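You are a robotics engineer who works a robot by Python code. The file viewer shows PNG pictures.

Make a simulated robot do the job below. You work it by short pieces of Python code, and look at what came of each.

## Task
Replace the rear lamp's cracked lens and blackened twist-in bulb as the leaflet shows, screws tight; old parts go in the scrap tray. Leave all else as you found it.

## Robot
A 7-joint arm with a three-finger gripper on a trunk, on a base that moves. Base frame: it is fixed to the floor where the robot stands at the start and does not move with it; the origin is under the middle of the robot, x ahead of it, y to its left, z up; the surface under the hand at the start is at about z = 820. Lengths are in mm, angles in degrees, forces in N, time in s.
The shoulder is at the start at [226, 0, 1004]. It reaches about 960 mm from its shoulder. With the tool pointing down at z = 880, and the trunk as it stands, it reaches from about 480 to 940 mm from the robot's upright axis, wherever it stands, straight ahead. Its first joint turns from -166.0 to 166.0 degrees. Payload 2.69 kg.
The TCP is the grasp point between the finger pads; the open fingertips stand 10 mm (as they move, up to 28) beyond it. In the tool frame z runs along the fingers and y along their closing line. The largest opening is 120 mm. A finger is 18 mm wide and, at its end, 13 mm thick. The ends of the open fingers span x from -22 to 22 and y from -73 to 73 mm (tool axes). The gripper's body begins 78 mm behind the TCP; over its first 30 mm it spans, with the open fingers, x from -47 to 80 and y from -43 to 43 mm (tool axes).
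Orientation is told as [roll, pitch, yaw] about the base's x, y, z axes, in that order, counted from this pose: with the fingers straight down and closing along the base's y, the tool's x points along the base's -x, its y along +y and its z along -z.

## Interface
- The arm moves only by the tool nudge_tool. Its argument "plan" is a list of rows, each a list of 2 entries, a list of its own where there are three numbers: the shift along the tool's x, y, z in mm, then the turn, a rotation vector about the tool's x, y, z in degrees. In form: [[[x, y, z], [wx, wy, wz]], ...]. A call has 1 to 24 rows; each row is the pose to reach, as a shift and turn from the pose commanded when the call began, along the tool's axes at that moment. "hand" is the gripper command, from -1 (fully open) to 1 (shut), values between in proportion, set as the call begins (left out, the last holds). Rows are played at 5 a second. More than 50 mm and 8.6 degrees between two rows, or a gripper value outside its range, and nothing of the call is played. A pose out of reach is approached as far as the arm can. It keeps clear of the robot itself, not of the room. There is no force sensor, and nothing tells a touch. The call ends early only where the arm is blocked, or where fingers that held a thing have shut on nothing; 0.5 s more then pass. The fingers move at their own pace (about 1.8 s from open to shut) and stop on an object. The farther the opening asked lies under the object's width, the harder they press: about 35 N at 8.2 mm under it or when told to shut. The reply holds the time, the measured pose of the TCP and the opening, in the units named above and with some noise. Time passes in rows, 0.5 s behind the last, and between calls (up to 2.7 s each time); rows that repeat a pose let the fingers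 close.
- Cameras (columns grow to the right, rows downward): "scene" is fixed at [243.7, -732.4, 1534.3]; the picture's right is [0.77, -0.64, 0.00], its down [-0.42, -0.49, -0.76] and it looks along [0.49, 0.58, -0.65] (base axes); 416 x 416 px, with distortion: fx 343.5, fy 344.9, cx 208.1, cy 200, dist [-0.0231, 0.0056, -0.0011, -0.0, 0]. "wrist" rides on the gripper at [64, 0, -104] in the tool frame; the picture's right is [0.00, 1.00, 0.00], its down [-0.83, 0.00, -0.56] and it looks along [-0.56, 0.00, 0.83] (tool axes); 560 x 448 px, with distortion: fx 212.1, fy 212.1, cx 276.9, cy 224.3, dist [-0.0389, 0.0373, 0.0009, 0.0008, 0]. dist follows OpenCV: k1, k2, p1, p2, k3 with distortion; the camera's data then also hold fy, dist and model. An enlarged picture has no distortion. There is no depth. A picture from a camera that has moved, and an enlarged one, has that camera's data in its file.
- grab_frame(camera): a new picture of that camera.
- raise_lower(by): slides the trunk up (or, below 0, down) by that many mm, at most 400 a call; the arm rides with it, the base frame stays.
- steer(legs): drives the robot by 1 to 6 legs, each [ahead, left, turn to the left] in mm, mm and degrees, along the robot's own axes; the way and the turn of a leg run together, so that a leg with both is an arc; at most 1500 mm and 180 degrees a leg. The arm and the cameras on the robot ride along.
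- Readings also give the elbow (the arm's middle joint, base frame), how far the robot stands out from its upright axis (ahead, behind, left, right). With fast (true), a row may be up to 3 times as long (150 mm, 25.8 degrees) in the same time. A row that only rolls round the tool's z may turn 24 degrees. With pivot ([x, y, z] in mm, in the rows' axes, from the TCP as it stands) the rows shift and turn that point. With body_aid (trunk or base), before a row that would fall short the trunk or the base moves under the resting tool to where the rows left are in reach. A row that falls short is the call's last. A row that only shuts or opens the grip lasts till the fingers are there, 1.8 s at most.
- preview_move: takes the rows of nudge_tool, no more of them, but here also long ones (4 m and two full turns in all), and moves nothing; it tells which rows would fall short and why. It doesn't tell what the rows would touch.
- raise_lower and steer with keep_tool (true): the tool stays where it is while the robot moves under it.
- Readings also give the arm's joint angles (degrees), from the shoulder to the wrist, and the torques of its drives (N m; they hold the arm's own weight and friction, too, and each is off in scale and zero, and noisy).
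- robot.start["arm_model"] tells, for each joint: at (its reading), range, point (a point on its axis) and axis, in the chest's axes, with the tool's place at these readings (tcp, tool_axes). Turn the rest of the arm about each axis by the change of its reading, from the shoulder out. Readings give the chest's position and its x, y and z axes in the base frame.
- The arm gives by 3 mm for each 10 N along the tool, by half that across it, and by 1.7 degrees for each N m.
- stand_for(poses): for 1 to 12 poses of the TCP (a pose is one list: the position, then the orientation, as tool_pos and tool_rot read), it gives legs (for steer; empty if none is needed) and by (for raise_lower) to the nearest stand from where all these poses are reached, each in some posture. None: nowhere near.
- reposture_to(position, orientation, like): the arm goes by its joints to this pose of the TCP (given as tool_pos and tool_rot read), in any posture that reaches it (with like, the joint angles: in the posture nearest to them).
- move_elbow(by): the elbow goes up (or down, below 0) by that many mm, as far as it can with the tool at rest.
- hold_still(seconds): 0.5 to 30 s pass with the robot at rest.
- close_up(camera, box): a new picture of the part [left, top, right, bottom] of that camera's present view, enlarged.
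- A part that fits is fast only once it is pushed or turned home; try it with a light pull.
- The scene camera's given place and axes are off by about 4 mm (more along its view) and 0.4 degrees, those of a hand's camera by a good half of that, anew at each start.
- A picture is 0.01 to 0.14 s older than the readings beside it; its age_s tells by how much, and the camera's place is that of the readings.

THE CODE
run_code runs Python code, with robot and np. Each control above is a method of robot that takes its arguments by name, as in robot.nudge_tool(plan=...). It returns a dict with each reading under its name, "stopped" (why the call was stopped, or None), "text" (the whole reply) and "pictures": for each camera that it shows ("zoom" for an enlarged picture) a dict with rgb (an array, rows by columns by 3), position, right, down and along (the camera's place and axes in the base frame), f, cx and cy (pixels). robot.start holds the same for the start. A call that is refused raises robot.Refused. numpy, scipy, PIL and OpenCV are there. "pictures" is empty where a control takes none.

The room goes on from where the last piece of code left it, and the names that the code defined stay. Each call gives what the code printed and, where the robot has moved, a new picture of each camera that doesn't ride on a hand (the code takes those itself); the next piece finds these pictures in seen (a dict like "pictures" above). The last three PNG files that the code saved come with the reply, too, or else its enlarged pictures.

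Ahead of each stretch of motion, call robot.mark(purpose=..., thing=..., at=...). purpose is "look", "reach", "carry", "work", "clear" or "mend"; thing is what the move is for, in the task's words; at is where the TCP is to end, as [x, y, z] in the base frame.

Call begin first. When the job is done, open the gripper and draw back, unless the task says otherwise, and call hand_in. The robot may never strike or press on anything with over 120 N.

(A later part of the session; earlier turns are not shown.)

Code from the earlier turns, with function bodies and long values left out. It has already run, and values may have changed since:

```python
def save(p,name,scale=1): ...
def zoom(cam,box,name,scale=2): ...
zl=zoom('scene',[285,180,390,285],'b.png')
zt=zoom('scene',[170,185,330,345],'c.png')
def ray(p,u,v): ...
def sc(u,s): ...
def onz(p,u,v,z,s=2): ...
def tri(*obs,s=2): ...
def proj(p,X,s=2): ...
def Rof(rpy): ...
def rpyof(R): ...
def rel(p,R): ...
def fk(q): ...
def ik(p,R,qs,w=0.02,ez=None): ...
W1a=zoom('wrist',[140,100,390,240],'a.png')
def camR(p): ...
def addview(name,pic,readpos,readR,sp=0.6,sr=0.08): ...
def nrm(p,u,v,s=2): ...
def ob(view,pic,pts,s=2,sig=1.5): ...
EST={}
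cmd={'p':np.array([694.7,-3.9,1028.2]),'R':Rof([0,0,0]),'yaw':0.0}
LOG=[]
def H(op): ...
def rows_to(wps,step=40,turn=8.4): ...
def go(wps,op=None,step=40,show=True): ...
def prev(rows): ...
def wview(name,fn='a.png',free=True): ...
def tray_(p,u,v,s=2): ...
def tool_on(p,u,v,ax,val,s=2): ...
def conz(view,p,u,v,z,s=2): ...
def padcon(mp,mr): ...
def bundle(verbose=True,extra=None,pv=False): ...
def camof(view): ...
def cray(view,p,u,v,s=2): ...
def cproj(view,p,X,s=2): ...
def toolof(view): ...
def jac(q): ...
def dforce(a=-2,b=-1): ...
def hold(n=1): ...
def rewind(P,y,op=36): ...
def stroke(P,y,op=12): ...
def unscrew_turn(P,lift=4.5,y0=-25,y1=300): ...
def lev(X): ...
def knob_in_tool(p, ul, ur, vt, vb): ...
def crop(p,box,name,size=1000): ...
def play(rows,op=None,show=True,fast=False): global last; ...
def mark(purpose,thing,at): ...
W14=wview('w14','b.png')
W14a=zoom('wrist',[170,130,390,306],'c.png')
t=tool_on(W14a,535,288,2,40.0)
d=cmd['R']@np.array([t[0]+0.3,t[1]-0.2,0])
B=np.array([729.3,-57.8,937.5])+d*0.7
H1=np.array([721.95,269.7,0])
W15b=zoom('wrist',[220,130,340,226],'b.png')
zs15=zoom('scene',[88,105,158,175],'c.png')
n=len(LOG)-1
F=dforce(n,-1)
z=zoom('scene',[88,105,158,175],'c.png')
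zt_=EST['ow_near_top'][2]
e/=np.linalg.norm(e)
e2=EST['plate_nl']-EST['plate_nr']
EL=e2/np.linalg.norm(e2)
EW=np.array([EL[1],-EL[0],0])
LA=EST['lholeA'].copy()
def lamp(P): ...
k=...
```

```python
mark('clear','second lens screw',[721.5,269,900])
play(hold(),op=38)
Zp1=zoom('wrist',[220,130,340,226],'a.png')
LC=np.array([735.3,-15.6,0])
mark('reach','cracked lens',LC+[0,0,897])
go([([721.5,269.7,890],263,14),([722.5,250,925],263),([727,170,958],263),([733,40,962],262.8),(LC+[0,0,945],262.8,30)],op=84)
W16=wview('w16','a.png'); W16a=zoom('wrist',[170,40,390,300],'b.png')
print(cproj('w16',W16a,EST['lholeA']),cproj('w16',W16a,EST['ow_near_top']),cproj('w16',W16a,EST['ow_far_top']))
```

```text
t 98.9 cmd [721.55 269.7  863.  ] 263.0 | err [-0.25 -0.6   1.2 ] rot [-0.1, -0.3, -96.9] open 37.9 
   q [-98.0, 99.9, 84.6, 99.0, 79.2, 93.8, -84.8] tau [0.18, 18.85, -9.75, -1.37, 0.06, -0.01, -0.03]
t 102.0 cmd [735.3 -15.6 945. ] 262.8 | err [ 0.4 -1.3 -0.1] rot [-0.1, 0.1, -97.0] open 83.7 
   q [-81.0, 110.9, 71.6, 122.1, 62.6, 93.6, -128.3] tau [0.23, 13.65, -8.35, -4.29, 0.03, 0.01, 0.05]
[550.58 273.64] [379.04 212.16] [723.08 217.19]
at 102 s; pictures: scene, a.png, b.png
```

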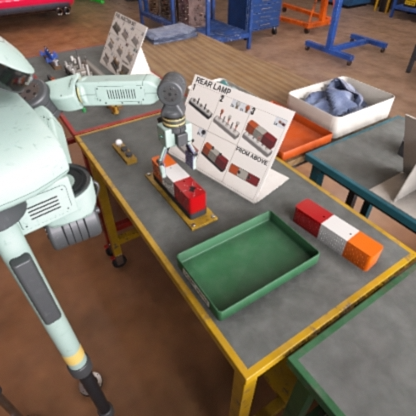

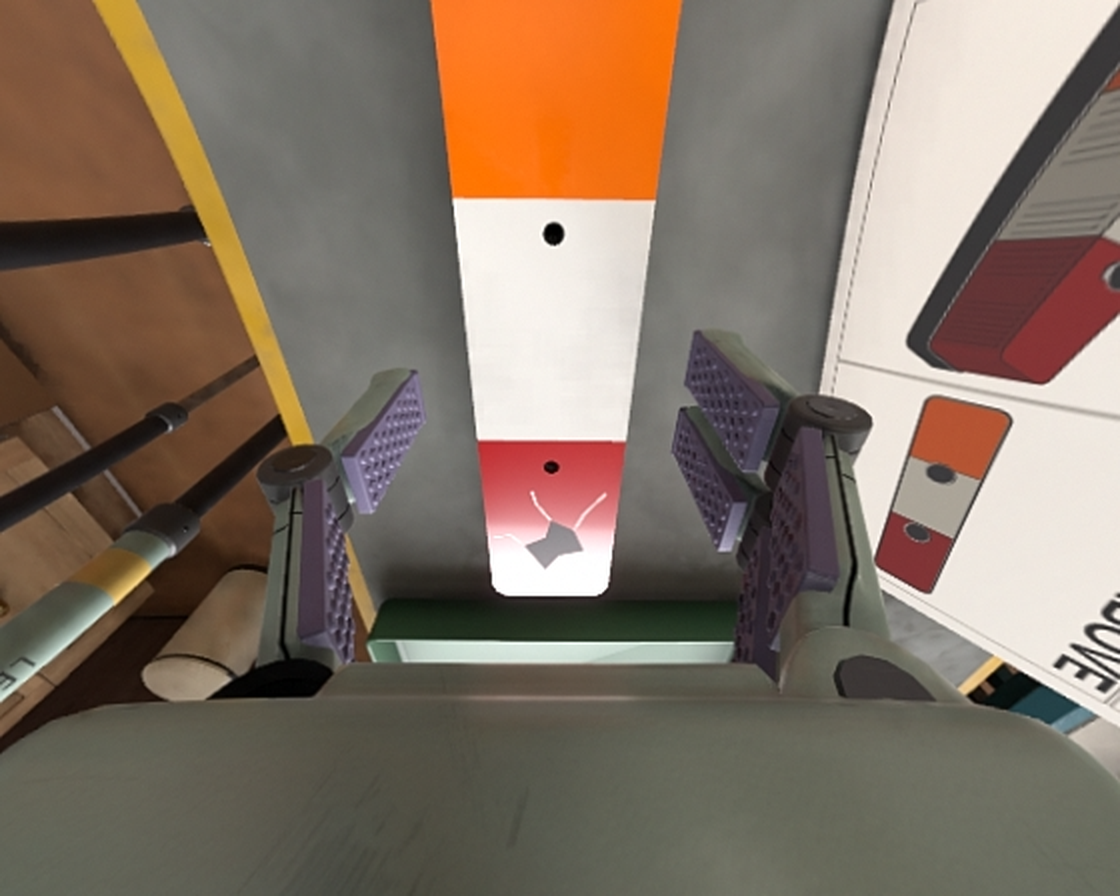

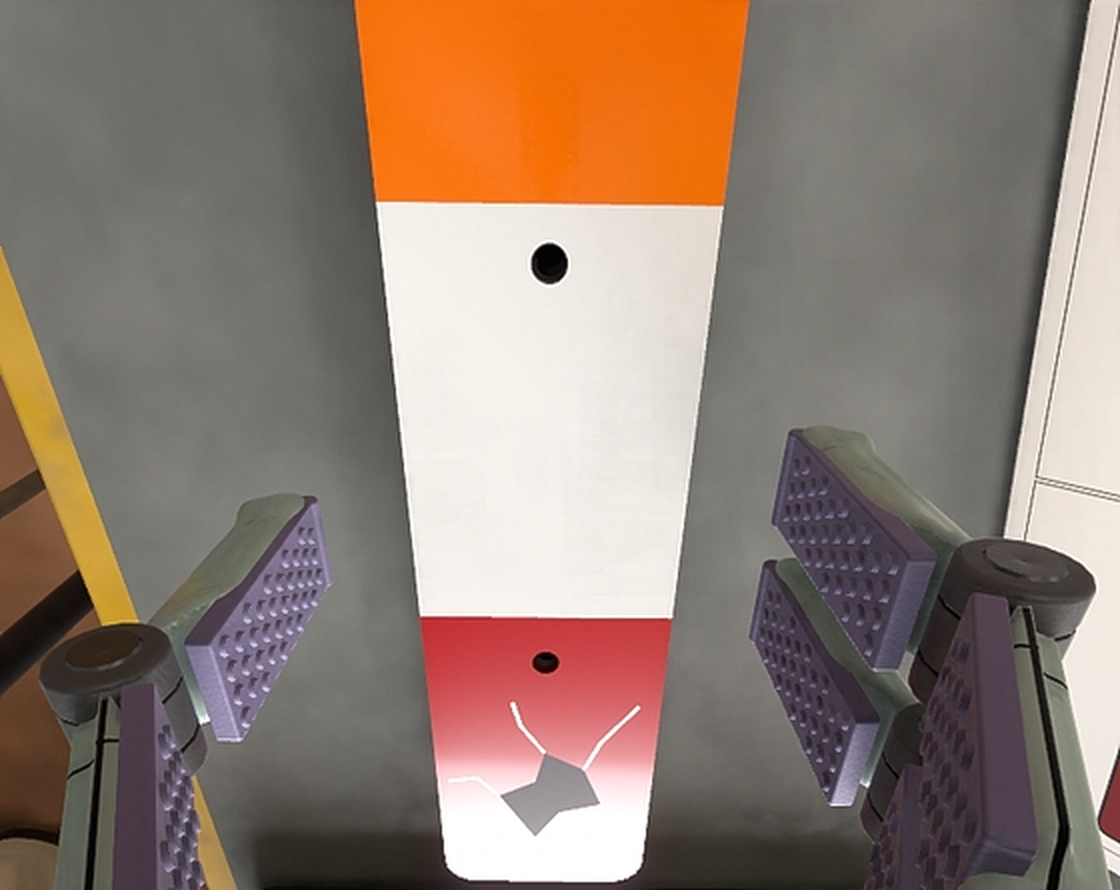

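```python
ob('w16',W16a,{'lholeA':(549.5,263),'ow_near_top':(376,201),'ow_far_top':(724,206),'wr_near_top':(420,617),'wr_far_top':(672,619),'crk1':(513,703)})
go([(LC+[0,0,897],262.8)],step=17)
play(hold(),op=46)
W17=wview('w17',None); REF=zoom('wrist',[130,30,430,330],'a.png'); n=len(LOG)-1
mark('carry','cracked lens',[707,-377,868])
go([(LC+[0,0,903],262.8)],step=3); F=dforce(n,-1); print(F)
zs17=zoom('scene',[135,135,230,230],'b.png')
if F[2]<8:
    go([(LC+[0,0,925],262.8,12),(LC+[0,0,980],262.8,20)])
    zs18=zoom('scene',[135,135,230,230],'b.png'); zoom('wrist',[130,30,430,330],'c.png')
```

```text
t 102.9 cmd [735.3 -15.6 897. ] 262.8 | err [0.1 1.2 0.2] rot [-0.1, -0.2, -97.1] open 83.7 
   q [-81.2, 108.2, 77.4, 125.3, 67.8, 89.4, -129.0] tau [0.02, 14.29, -8.47, -3.03, 0.19, -0.02, -0.02]
t 104.1 cmd [735.3 -15.6 897. ] 262.8 | err [0.1 1.2 0.4] rot [-0.1, -0.2, -97.1] open 57.7 
   q [-81.2, 108.2, 77.3, 125.4, 67.8, 89.4, -129.0] tau [0.85, 14.39, -7.81, -3.71, -0.05, 0.19, 0.0]
t 105.0 cmd [735.3 -15.6 903. ] 262.8 | err [-1.1  0.7  0.1] rot [-0.1, -0.2, -97.0] open 57.7 
   q [-81.2, 108.6, 76.6, 125.0, 67.1, 89.8, -128.8] tau [0.51, 14.52, -9.01, -4.22, 0.03, 0.1, 0.07]
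[0.15 0.19 3.2  0.05]
t 106.4 cmd [735.3 -15.6 980. ] 262.8 | err [-0.1  1.3  0.1] rot [0.0, -0.2, -97.0] open 57.7 
   q [-81.5, 112.6, 68.0, 118.9, 59.3, 96.7, -126.7] tau [0.57, 14.1, -8.17, -4.58, 0.1, 0.06, 0.02]
at 106 s; pictures: scene, a.png, b.png, c.png
```

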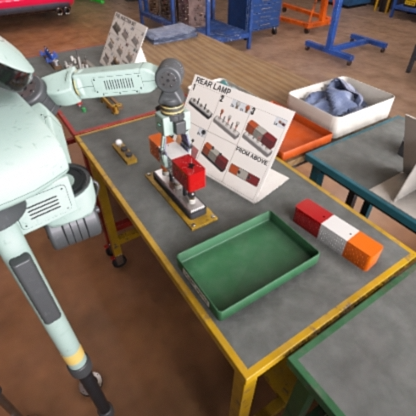

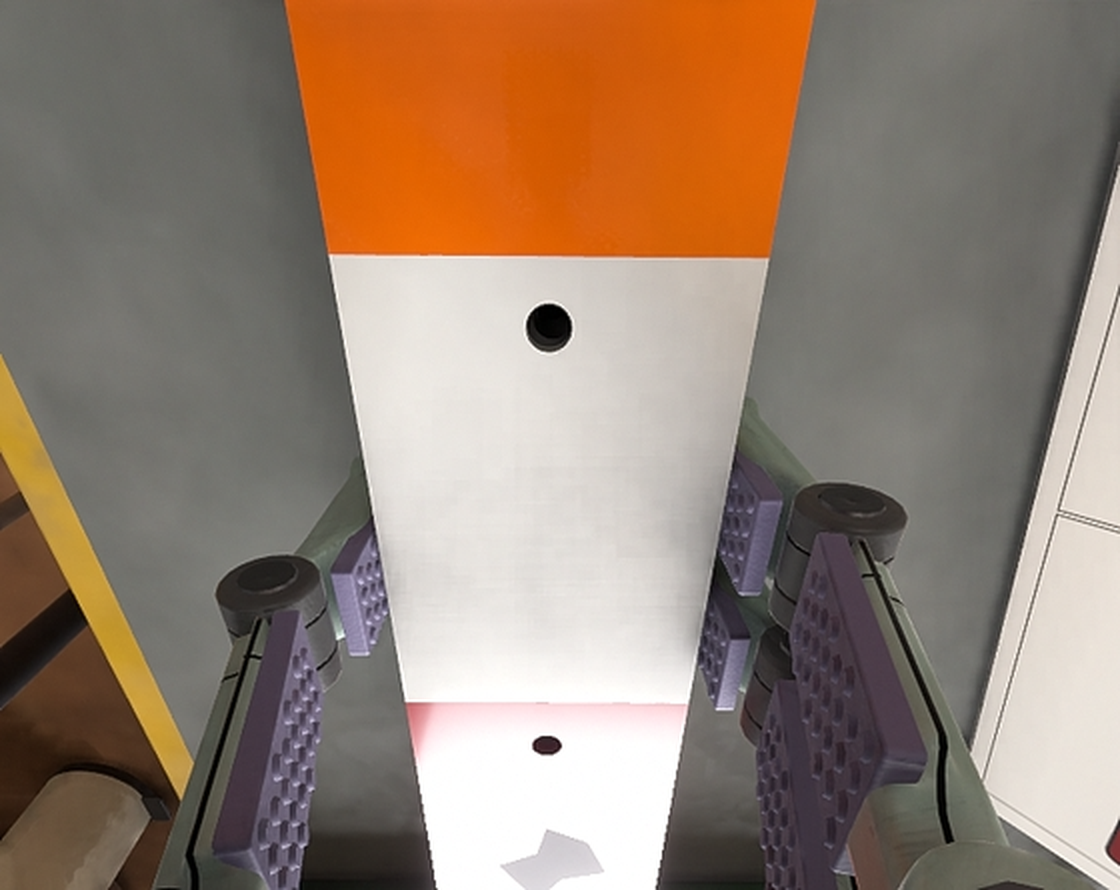

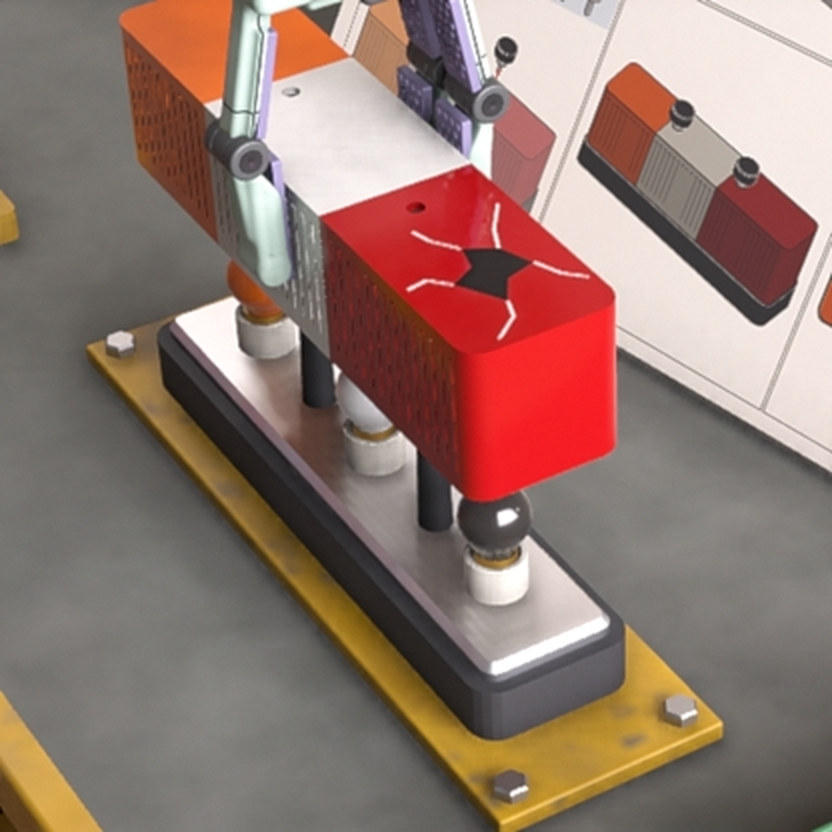

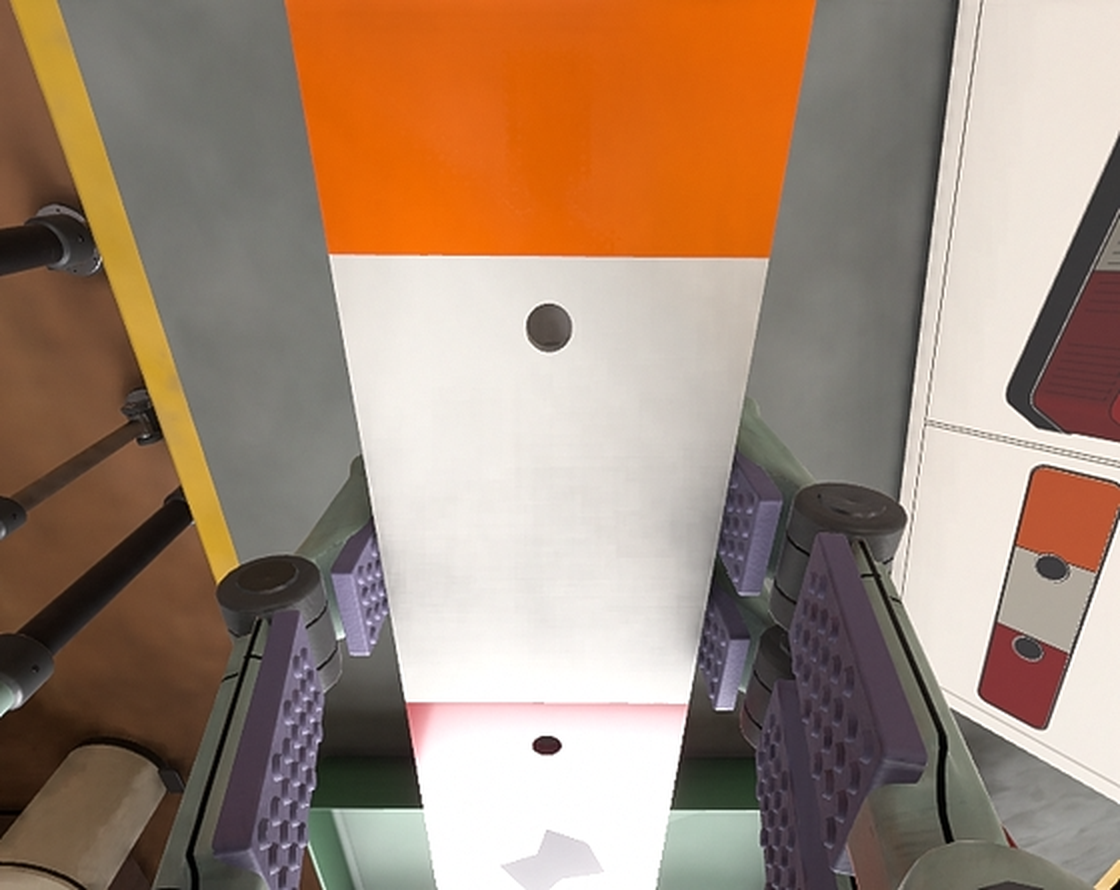

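```python
T=np.array([706.5,-377,0])
rows=rows_to([([722,-200,980],218),([709,-350,955],178),(T+[0,0,925],173.1,25),(T+[0,0,876],173.1,18)]); prev(rows); play(rows); n=len(LOG)-1
zoom('scene',[170,185,330,345],'a.png'); zoom('wrist',[0,0,560,448],'b.png')
zs19=zoom('scene',[135,140,230,235],'c.png')
```

```text
preview: every row is in reach
t 110.0 cmd [ 706.5 -377.   876. ] 173.1 | err [-0.2  0.1 -0.5] rot [0.0, 0.2, 173.2] open 57.7 
   q [-21.4, 104.6, 82.1, 116.7, 73.7, 90.2, -89.6] tau [-0.08, 16.41, -10.03, -3.07, 0.02, 0.07, -0.04]
at 110 s; pictures: scene, a.png, b.png, c.png
```

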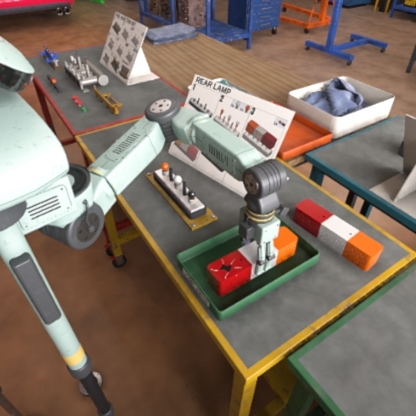

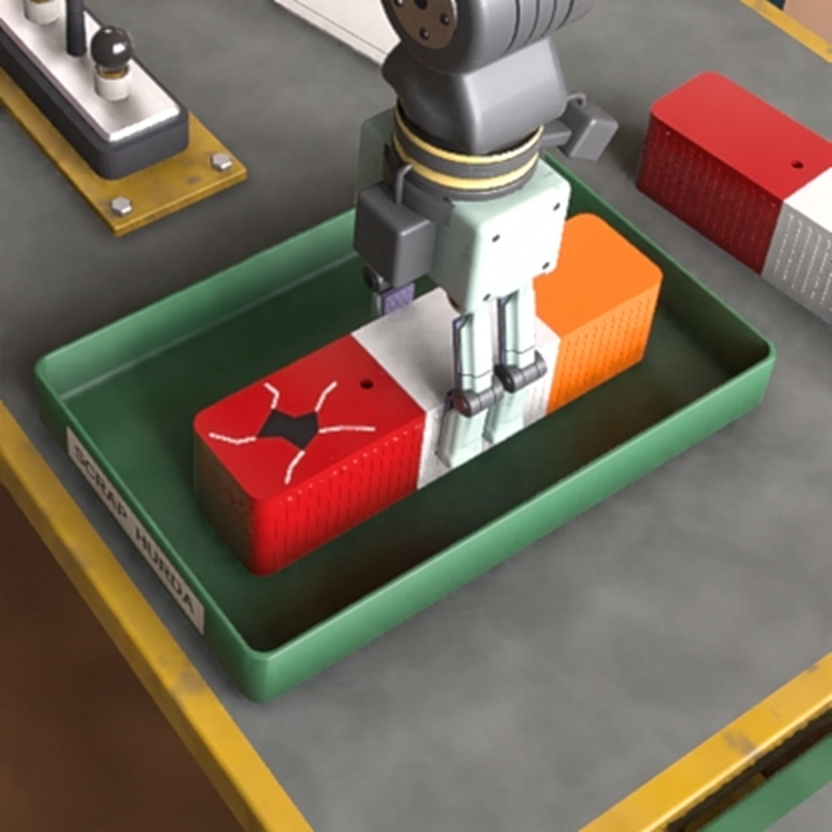

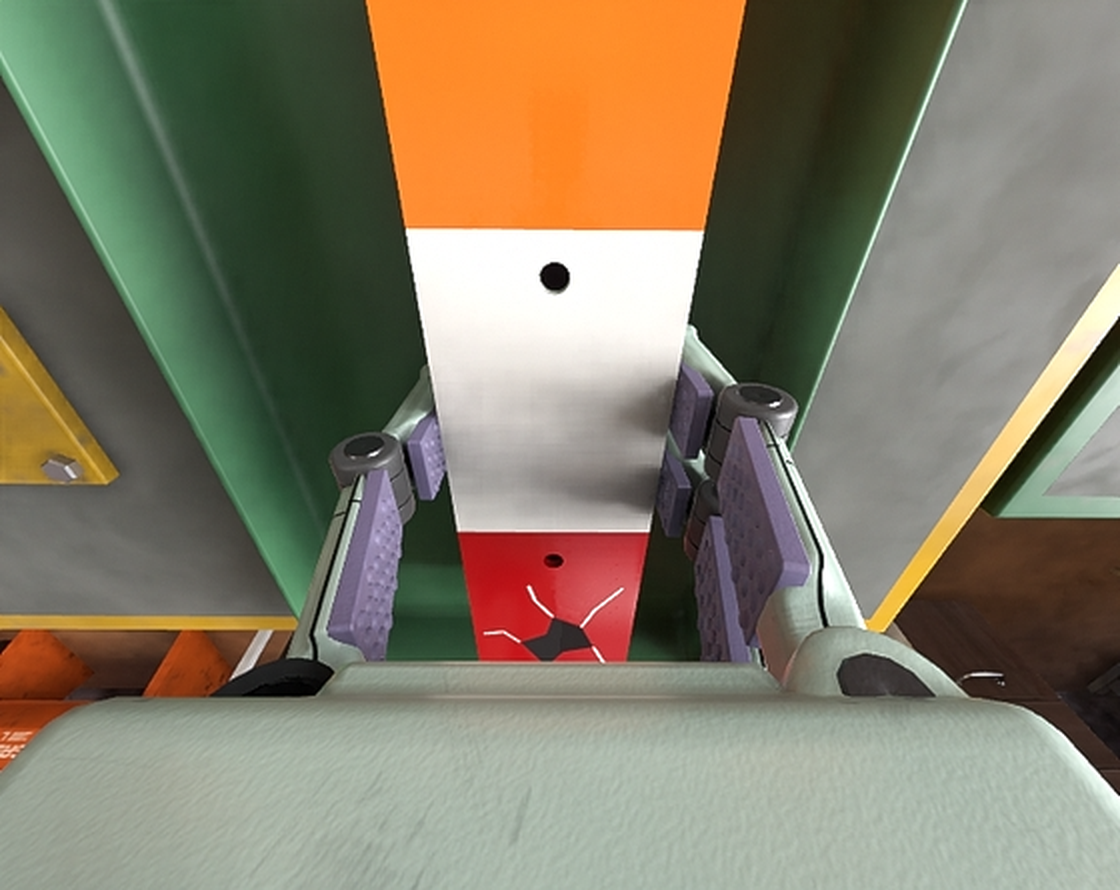

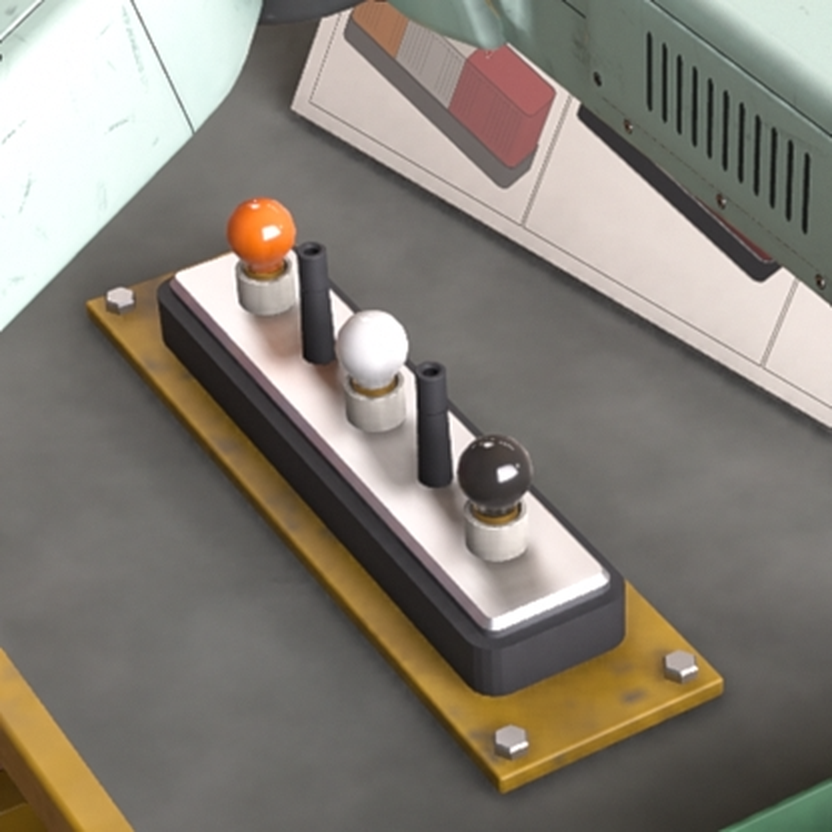

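```python
go([(T+[0,0,867.5],173.1)],step=4.5); F=dforce(n,-1); print(F)
zs20=zoom('scene',[158,155,228,225],'a.png'); crop(zs20,(140,170,280,310),'b.png')
def onplane(view,p,u,v,P0,nn,s=2):
    o,d=cray(view,p,u,v,s); return o+d*((P0-o)@nn)/(d@nn)
for nm,q in dict(black=(495,472),white=(373,345),orange=(261,231),postA=(312,248),postB=(431,370),sockrim=(496,512),sockbot=(497,543)).items():
    print(nm,lamp(onplane('s',zs19,*q,LA,EW)))
print(last['elbow'])
```

```text
t 110.7 cmd [ 706.5 -377.   867.5] 173.1 | err [0.3 0.5 4.7] rot [-0.1, 0.1, 173.2] open 57.7 
   q [-21.1, 104.3, 82.8, 116.5, 74.1, 90.0, -89.4] tau [1.65, 15.12, -6.66, -1.86, -0.08, -0.15, 0.0]
[-0.53 -1.88 -9.26 -0.38]
black [  -0.   -128.22  889.28]
white [  0.   -43.96 890.22]
orange [ -0.    41.72 889.86]
postA [ -0.    -0.69 906.97]
postB [ -0.   -86.39 906.08]
sockrim [   0.   -127.97  871.36]
sockbot [  -0.   -127.92  857.3 ]
[712.7, -17.4, 1096.6]
at 111 s; pictures: scene, a.png, b.png
```

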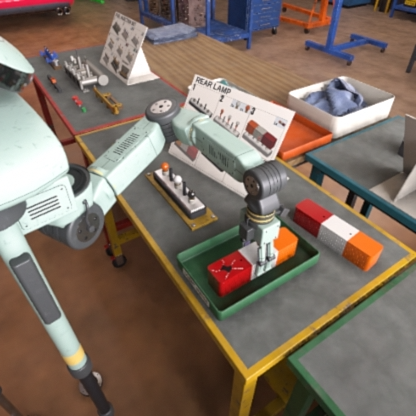

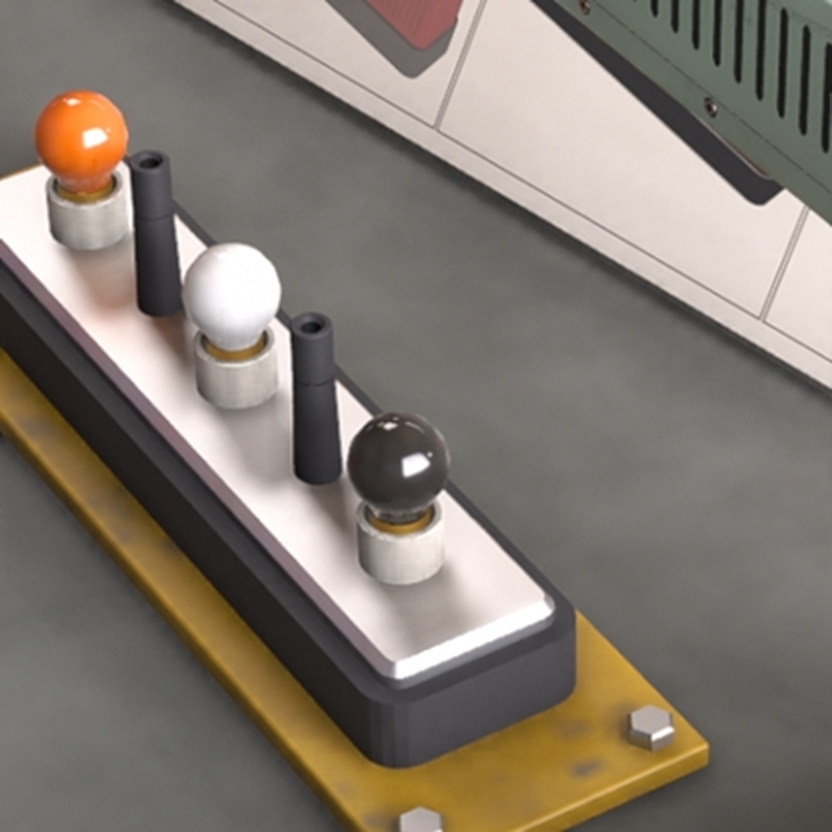

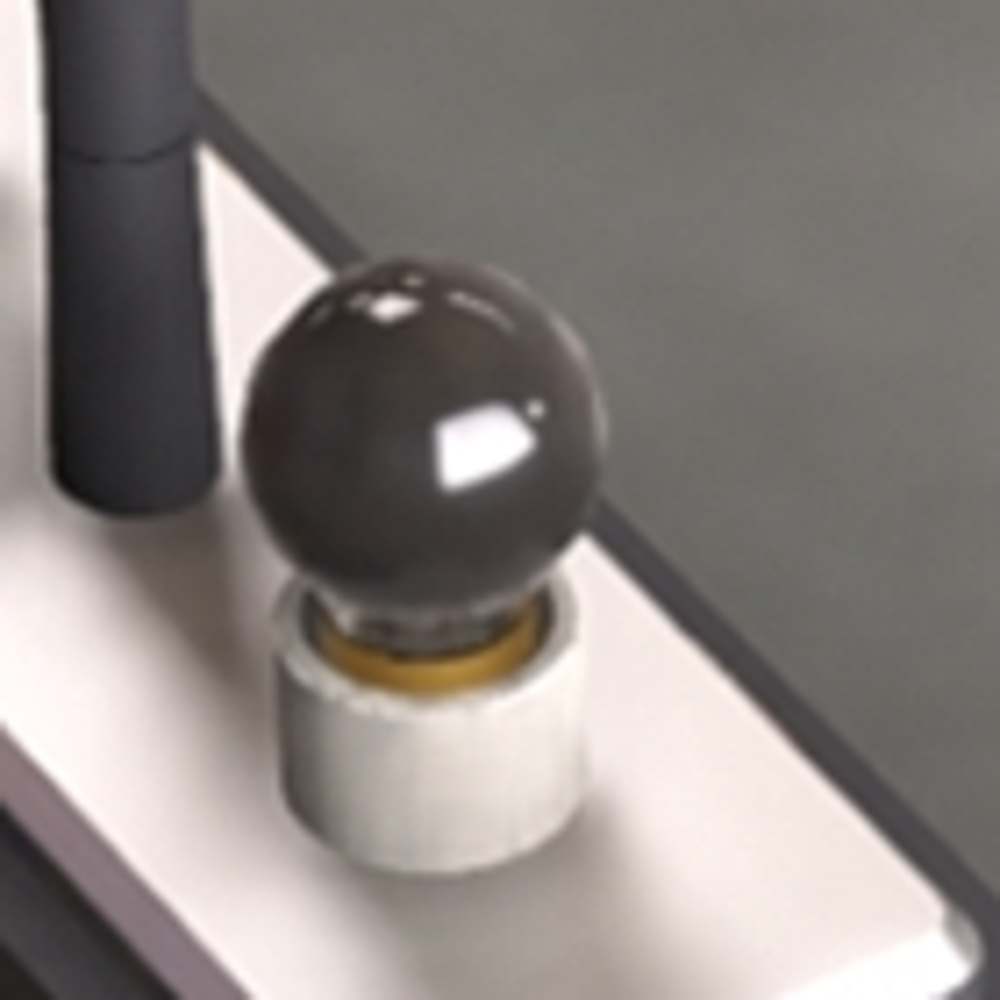

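```python
BU=LA-128*EL; print(BU)
BC=np.array([BU[0]-0.6,BU[1]-0.3,0])
mark('clear','cracked lens',T+[0,0,925])
play(hold()+rows_to([(T+[0,0,885],173.1,18),(T+[0,0,922],173.1,20)]),op=74)
mark('reach','blackened bulb',BC+[0,0,902])
go([([709,-345,950],173.1),([721,-160,962],173),(BC+[0,-8,950],173,30),(BC+[0,0,938],173)],op=37)
W21=wview('w21','a.png'); W21b=zoom('wrist',[200,110,400,270],'b.png')
zoom('scene',[150,135,245,230],'c.png');
```

```text
[725.43 -99.93 909.41]
t 112.4 cmd [ 706.5 -377.   922. ] 173.1 | err [ 1.  -0.3  1.3] rot [-0.1, 0.1, 173.2] open 74.6 
   q [-21.2, 107.9, 77.5, 113.6, 68.7, 93.7, -88.2] tau [0.59, 15.66, -8.29, -3.45, 0.11, 0.07, -0.04]
t 114.8 cmd [ 724.83 -100.23  938.  ] 173.0 | err [1.47 0.83 1.2 ] rot [0.0, 0.0, 173.1] open 36.4 
   q [-68.8, 105.8, 68.4, 126.2, 64.4, 97.2, -55.2] tau [0.87, 14.12, -8.07, -3.64, 0.08, 0.1, -0.05]
at 115 s; pictures: scene, a.png, b.png, c.png
```

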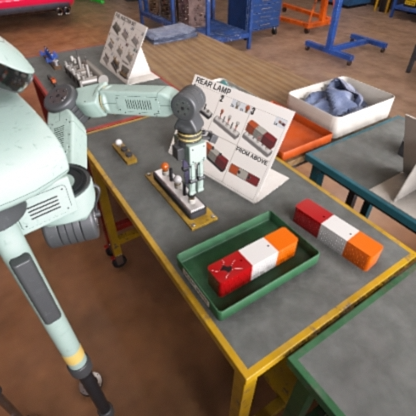

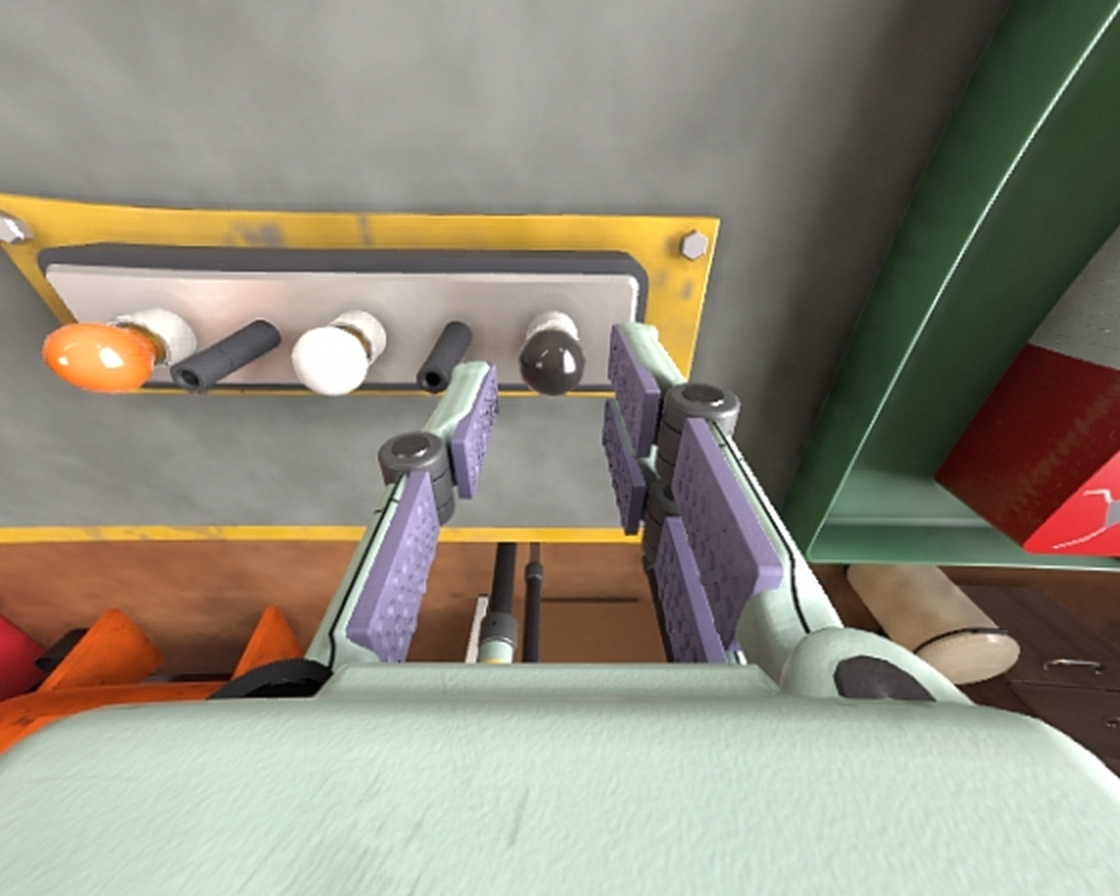

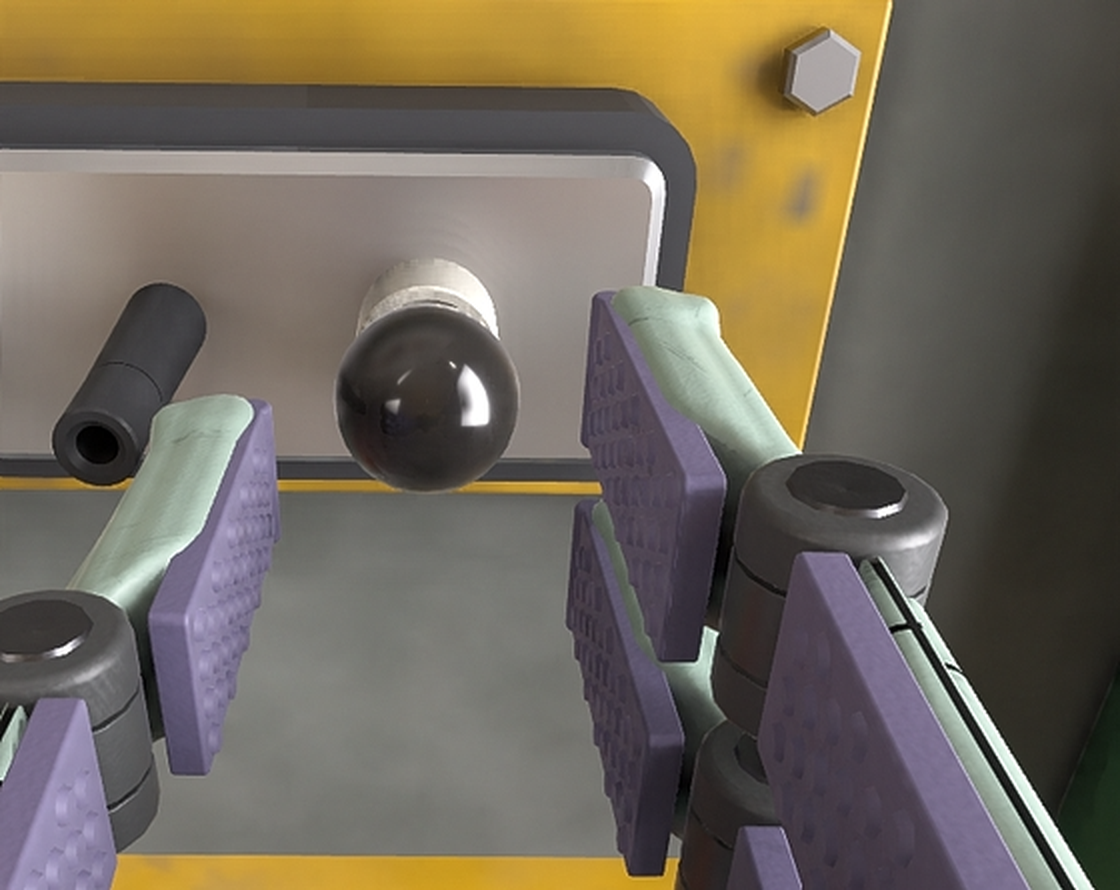

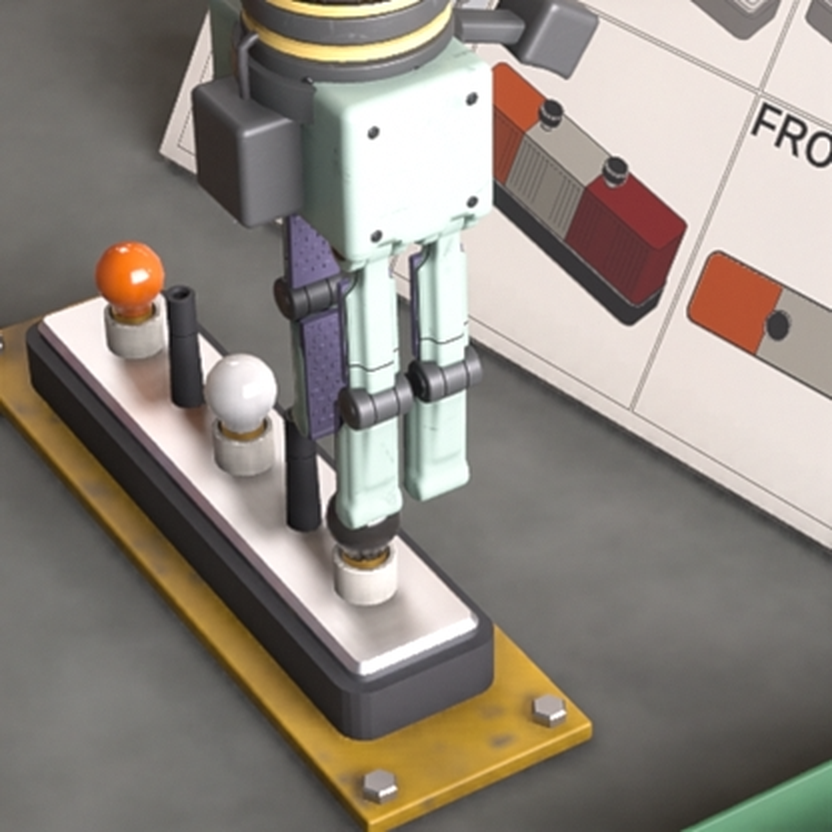

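```python
ob('w21',W21b,{'bolt_fr':(821,74),'postB':(97,445),'bulb':(427,398)})
ob('w21',W21,{'postA':(189,377),'plate_fr':(720,218),'wbulb':(331,360)},sig=2)
ob('s',zs19,{'postA':(312,248),'postB':(431,370),'bulb':(495,472),'wbulb':(373,345),'plate_fr':(723,682)})
bundle(extra=lev,verbose=['bulb','postA','postB','lholeA','knobB','wbulb'])
pt,Rt=toolof('w21'); t=Rt.T@(EST['bulb']-pt); print(pt,'bulb in tool',t)
print('dia',np.linalg.norm(tool_on(W21b,334,398,2,t[2])-tool_on(W21b,521,398,2,t[2])))
d=Rt@np.array([t[0]+0.6,t[1]-0.3,0]); d[2]=0; print(d); assert np.linalg.norm(d)<2
BC=BC+d
go([(BC+[0,0,902],175)],step=12,op=33)
zoom('wrist',[200,110,400,270],'a.png'); n=len(LOG)-1
play(hold(),op=18); print(dforce(n,-1))
W22=wview('w22',None); W22b=zoom('wrist',[200,110,400,270],'b.png'); zs22=zoom('scene',[158,155,228,225],'c.png')
```

```text
scene [ 3.96  1.05 -0.07 -0.03  0.48  0.11] mount [-1.56  0.33 -0.04 -0.18  0.14 -0.02] +- [0.44 0.34 1.71 0.1  0.09 0.09]
rms 0.51 bad []
bulb [ 725.08 -100.04  889.82] [0.5  0.58 1.97]
knobB [730.68 -57.94 926.81] [0.41 0.37 1.82]
lholeA [741.57  27.3  909.62] [0.34 0.31 1.78]
postA [741.31  26.06 907.17] [0.66 1.23 2.09]
postB [730.42 -58.68 906.58] [0.48 0.68 1.95]
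wbulb [736.2  -15.96 890.15] [0.65 1.05 2.11]
[ 725.53 -100.01  938.79] bulb in tool [-0.48  0.1  48.97]
dia 25.93414076084256
[0.14 0.18 0.  ]
t 115.9 cmd [ 724.97 -100.04  902.  ] 175.0 | err [ 1.23  1.14 -0.3 ] rot [-0.1, -0.2, 175.0] open 33.1 
   q [-69.0, 103.9, 73.2, 128.8, 68.6, 94.1, -57.6] tau [-0.01, 14.25, -7.82, -2.99, 0.04, -0.08, -0.04]
t 117.3 cmd [ 724.97 -100.04  902.  ] 175.0 | err [ 1.43  0.94 -0.1 ] rot [-0.1, -0.1, 175.1] open 25.0 
   q [-69.0, 104.0, 73.2, 128.8, 68.6, 94.0, -57.8] tau [0.37, 14.23, -8.59, -3.82, 0.26, 0.16, 0.05]
[ 1.57 -0.13  1.76 -0.1 ]
at 117 s; pictures: scene, a.png, b.png, c.png
```

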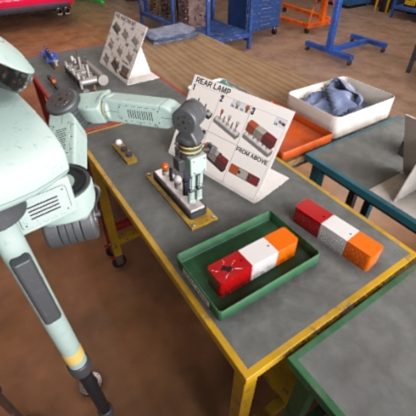

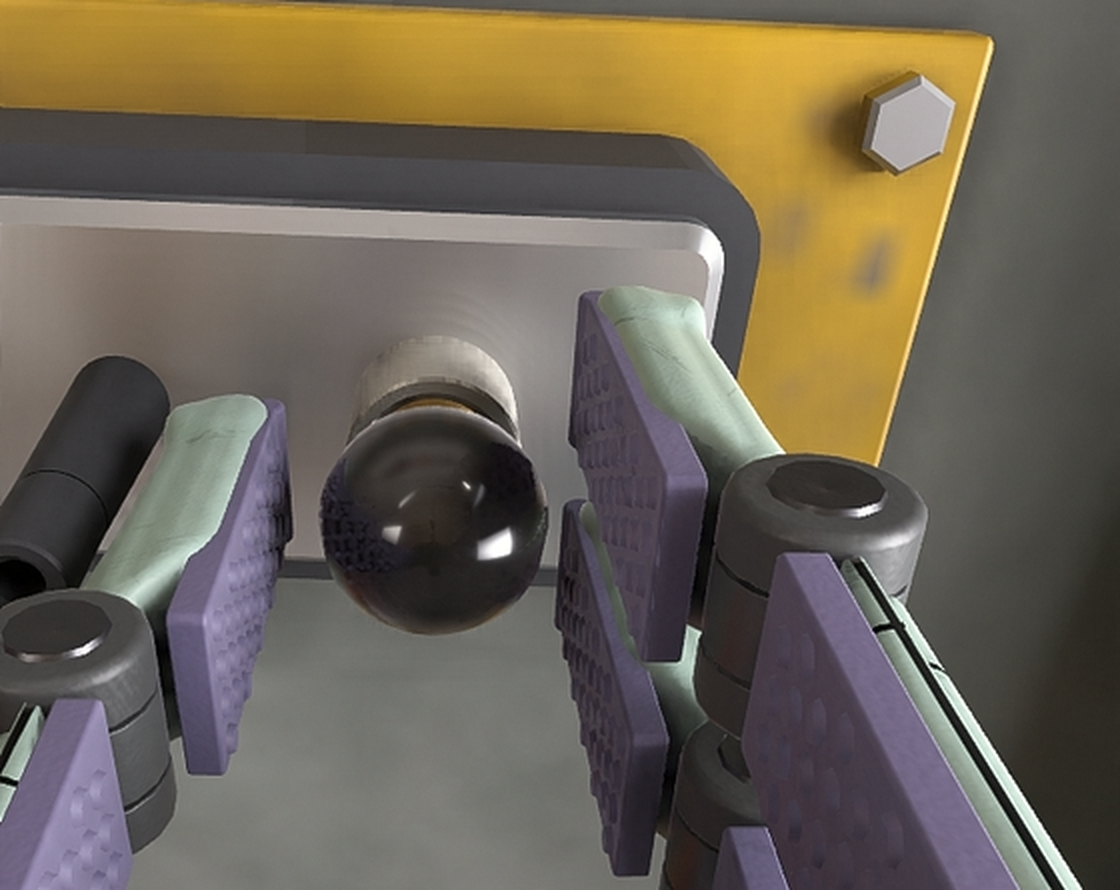

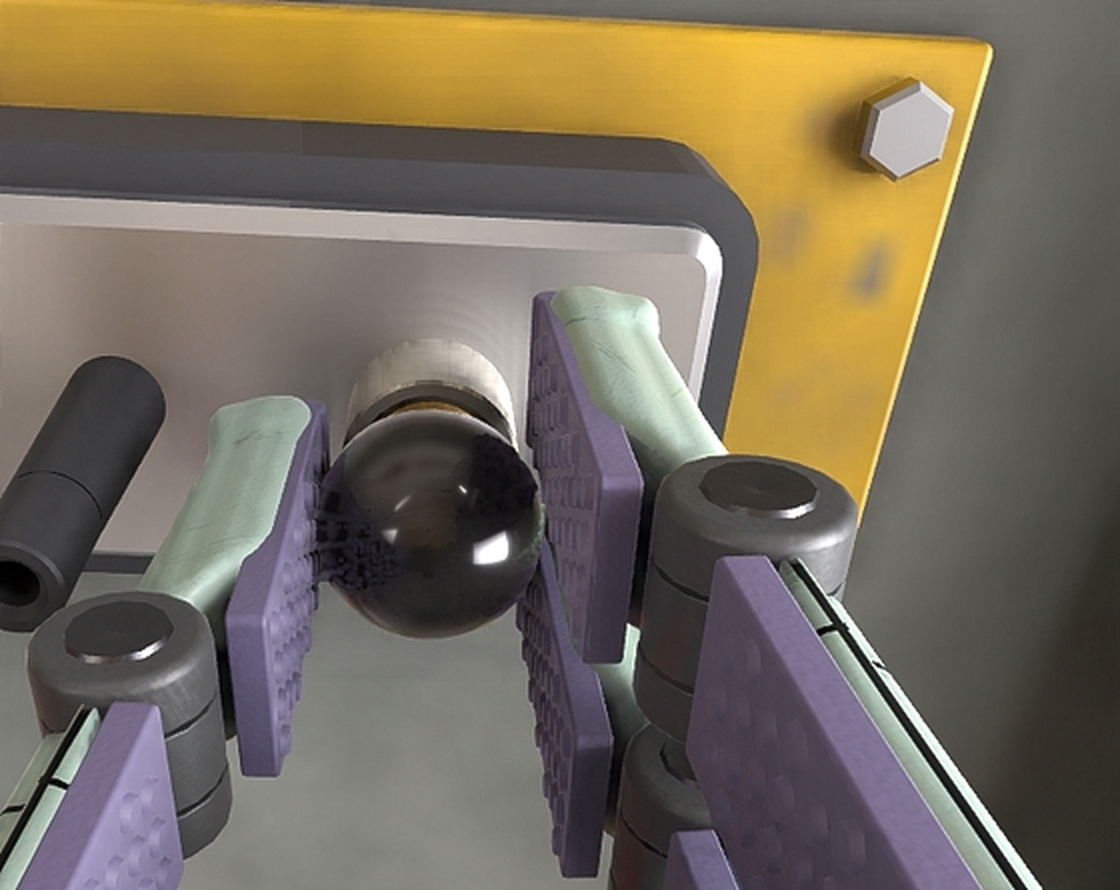

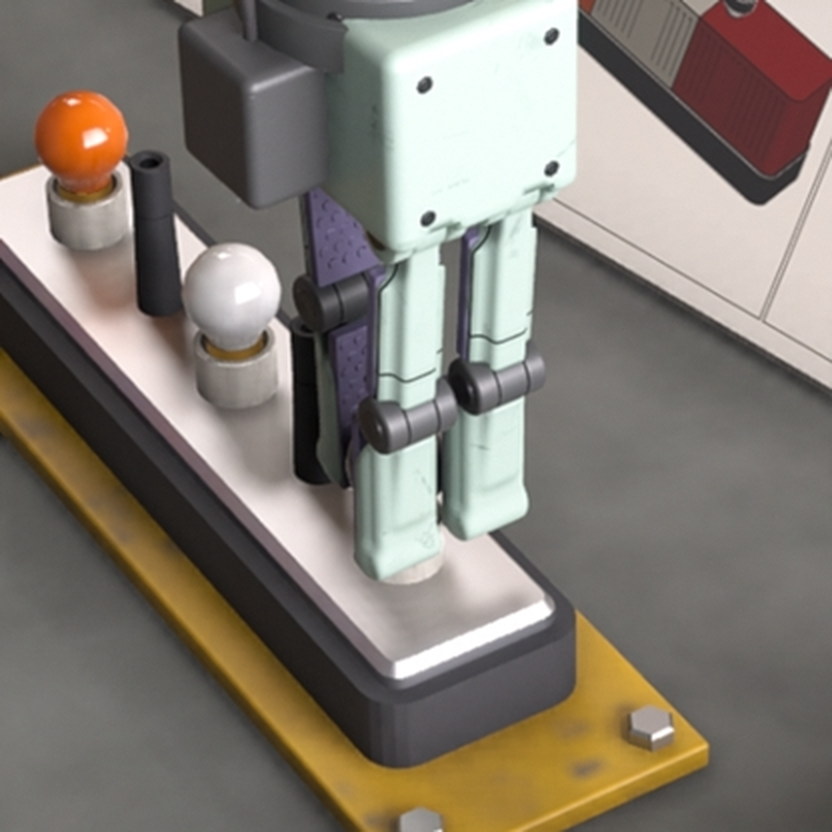

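```python
mark('work','blackened bulb',BC+[0,0,899])
n=len(LOG)-1
P=BC+[0,0,899]
play([(P,175),(P,185),(P,195),(P,205)]); print(dforce(n,-1))
zoom('wrist',[200,110,400,270],'a.png')
for y in (225,245,265):
    if abs(last['joint torques'][6])>0.2: break
    play([(P,y-10),(P,y)]); print(dforce(n,-1))
zoom('wrist',[200,110,400,270],'b.png'); z=zoom('scene',[158,155,228,225],'c.png'); crop(z,(140,170,280,310),'c.png')
```

```text
t 118.5 cmd [ 724.97 -100.04  899.  ] 205 | err [0.13 0.64 3.2 ] rot [0.1, 0.1, -155.1] open 25.0 
   q [-70.6, 108.6, 75.1, 129.0, 66.3, 89.3, -85.6] tau [0.41, 12.74, -5.23, -2.57, 0.29, -0.32, -0.02]
[  1.09  -0.98 -11.47   0.19]
t 119.3 cmd [ 724.97 -100.04  899.  ] 225 | err [-0.07  0.64  3.5 ] rot [0.1, 0.1, -135.4] open 25.0 
   q [-70.4, 107.8, 74.8, 129.1, 66.9, 90.0, -105.7] tau [0.27, 12.68, -5.36, -2.89, 0.16, -0.31, -0.07]
[  1.05  -1.08 -10.89   0.34]
t 120.0 cmd [ 724.97 -100.04  899.  ] 245 | err [0.43 0.44 3.9 ] rot [0.1, 0.2, -115.4] open 25.0 
   q [-70.3, 107.5, 74.5, 129.1, 67.0, 90.4, -126.1] tau [0.09, 12.31, -5.61, -2.5, 0.39, -0.36, -0.03]
[  0.81  -1.   -10.89   0.25]
t 120.8 cmd [ 724.97 -100.04  899.  ] 265 | err [0.33 0.34 4.2 ] rot [0.1, 0.2, -95.1] open 25.0 
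   q [-71.2, 111.1, 75.9, 129.1, 65.2, 87.1, -144.8] tau [0.12, 12.42, -5.27, -3.07, 0.23, -0.29, -0.03]
[  1.84  -0.96 -11.63   0.41]
at 121 s; pictures: scene, a.png, b.png, c.png
```

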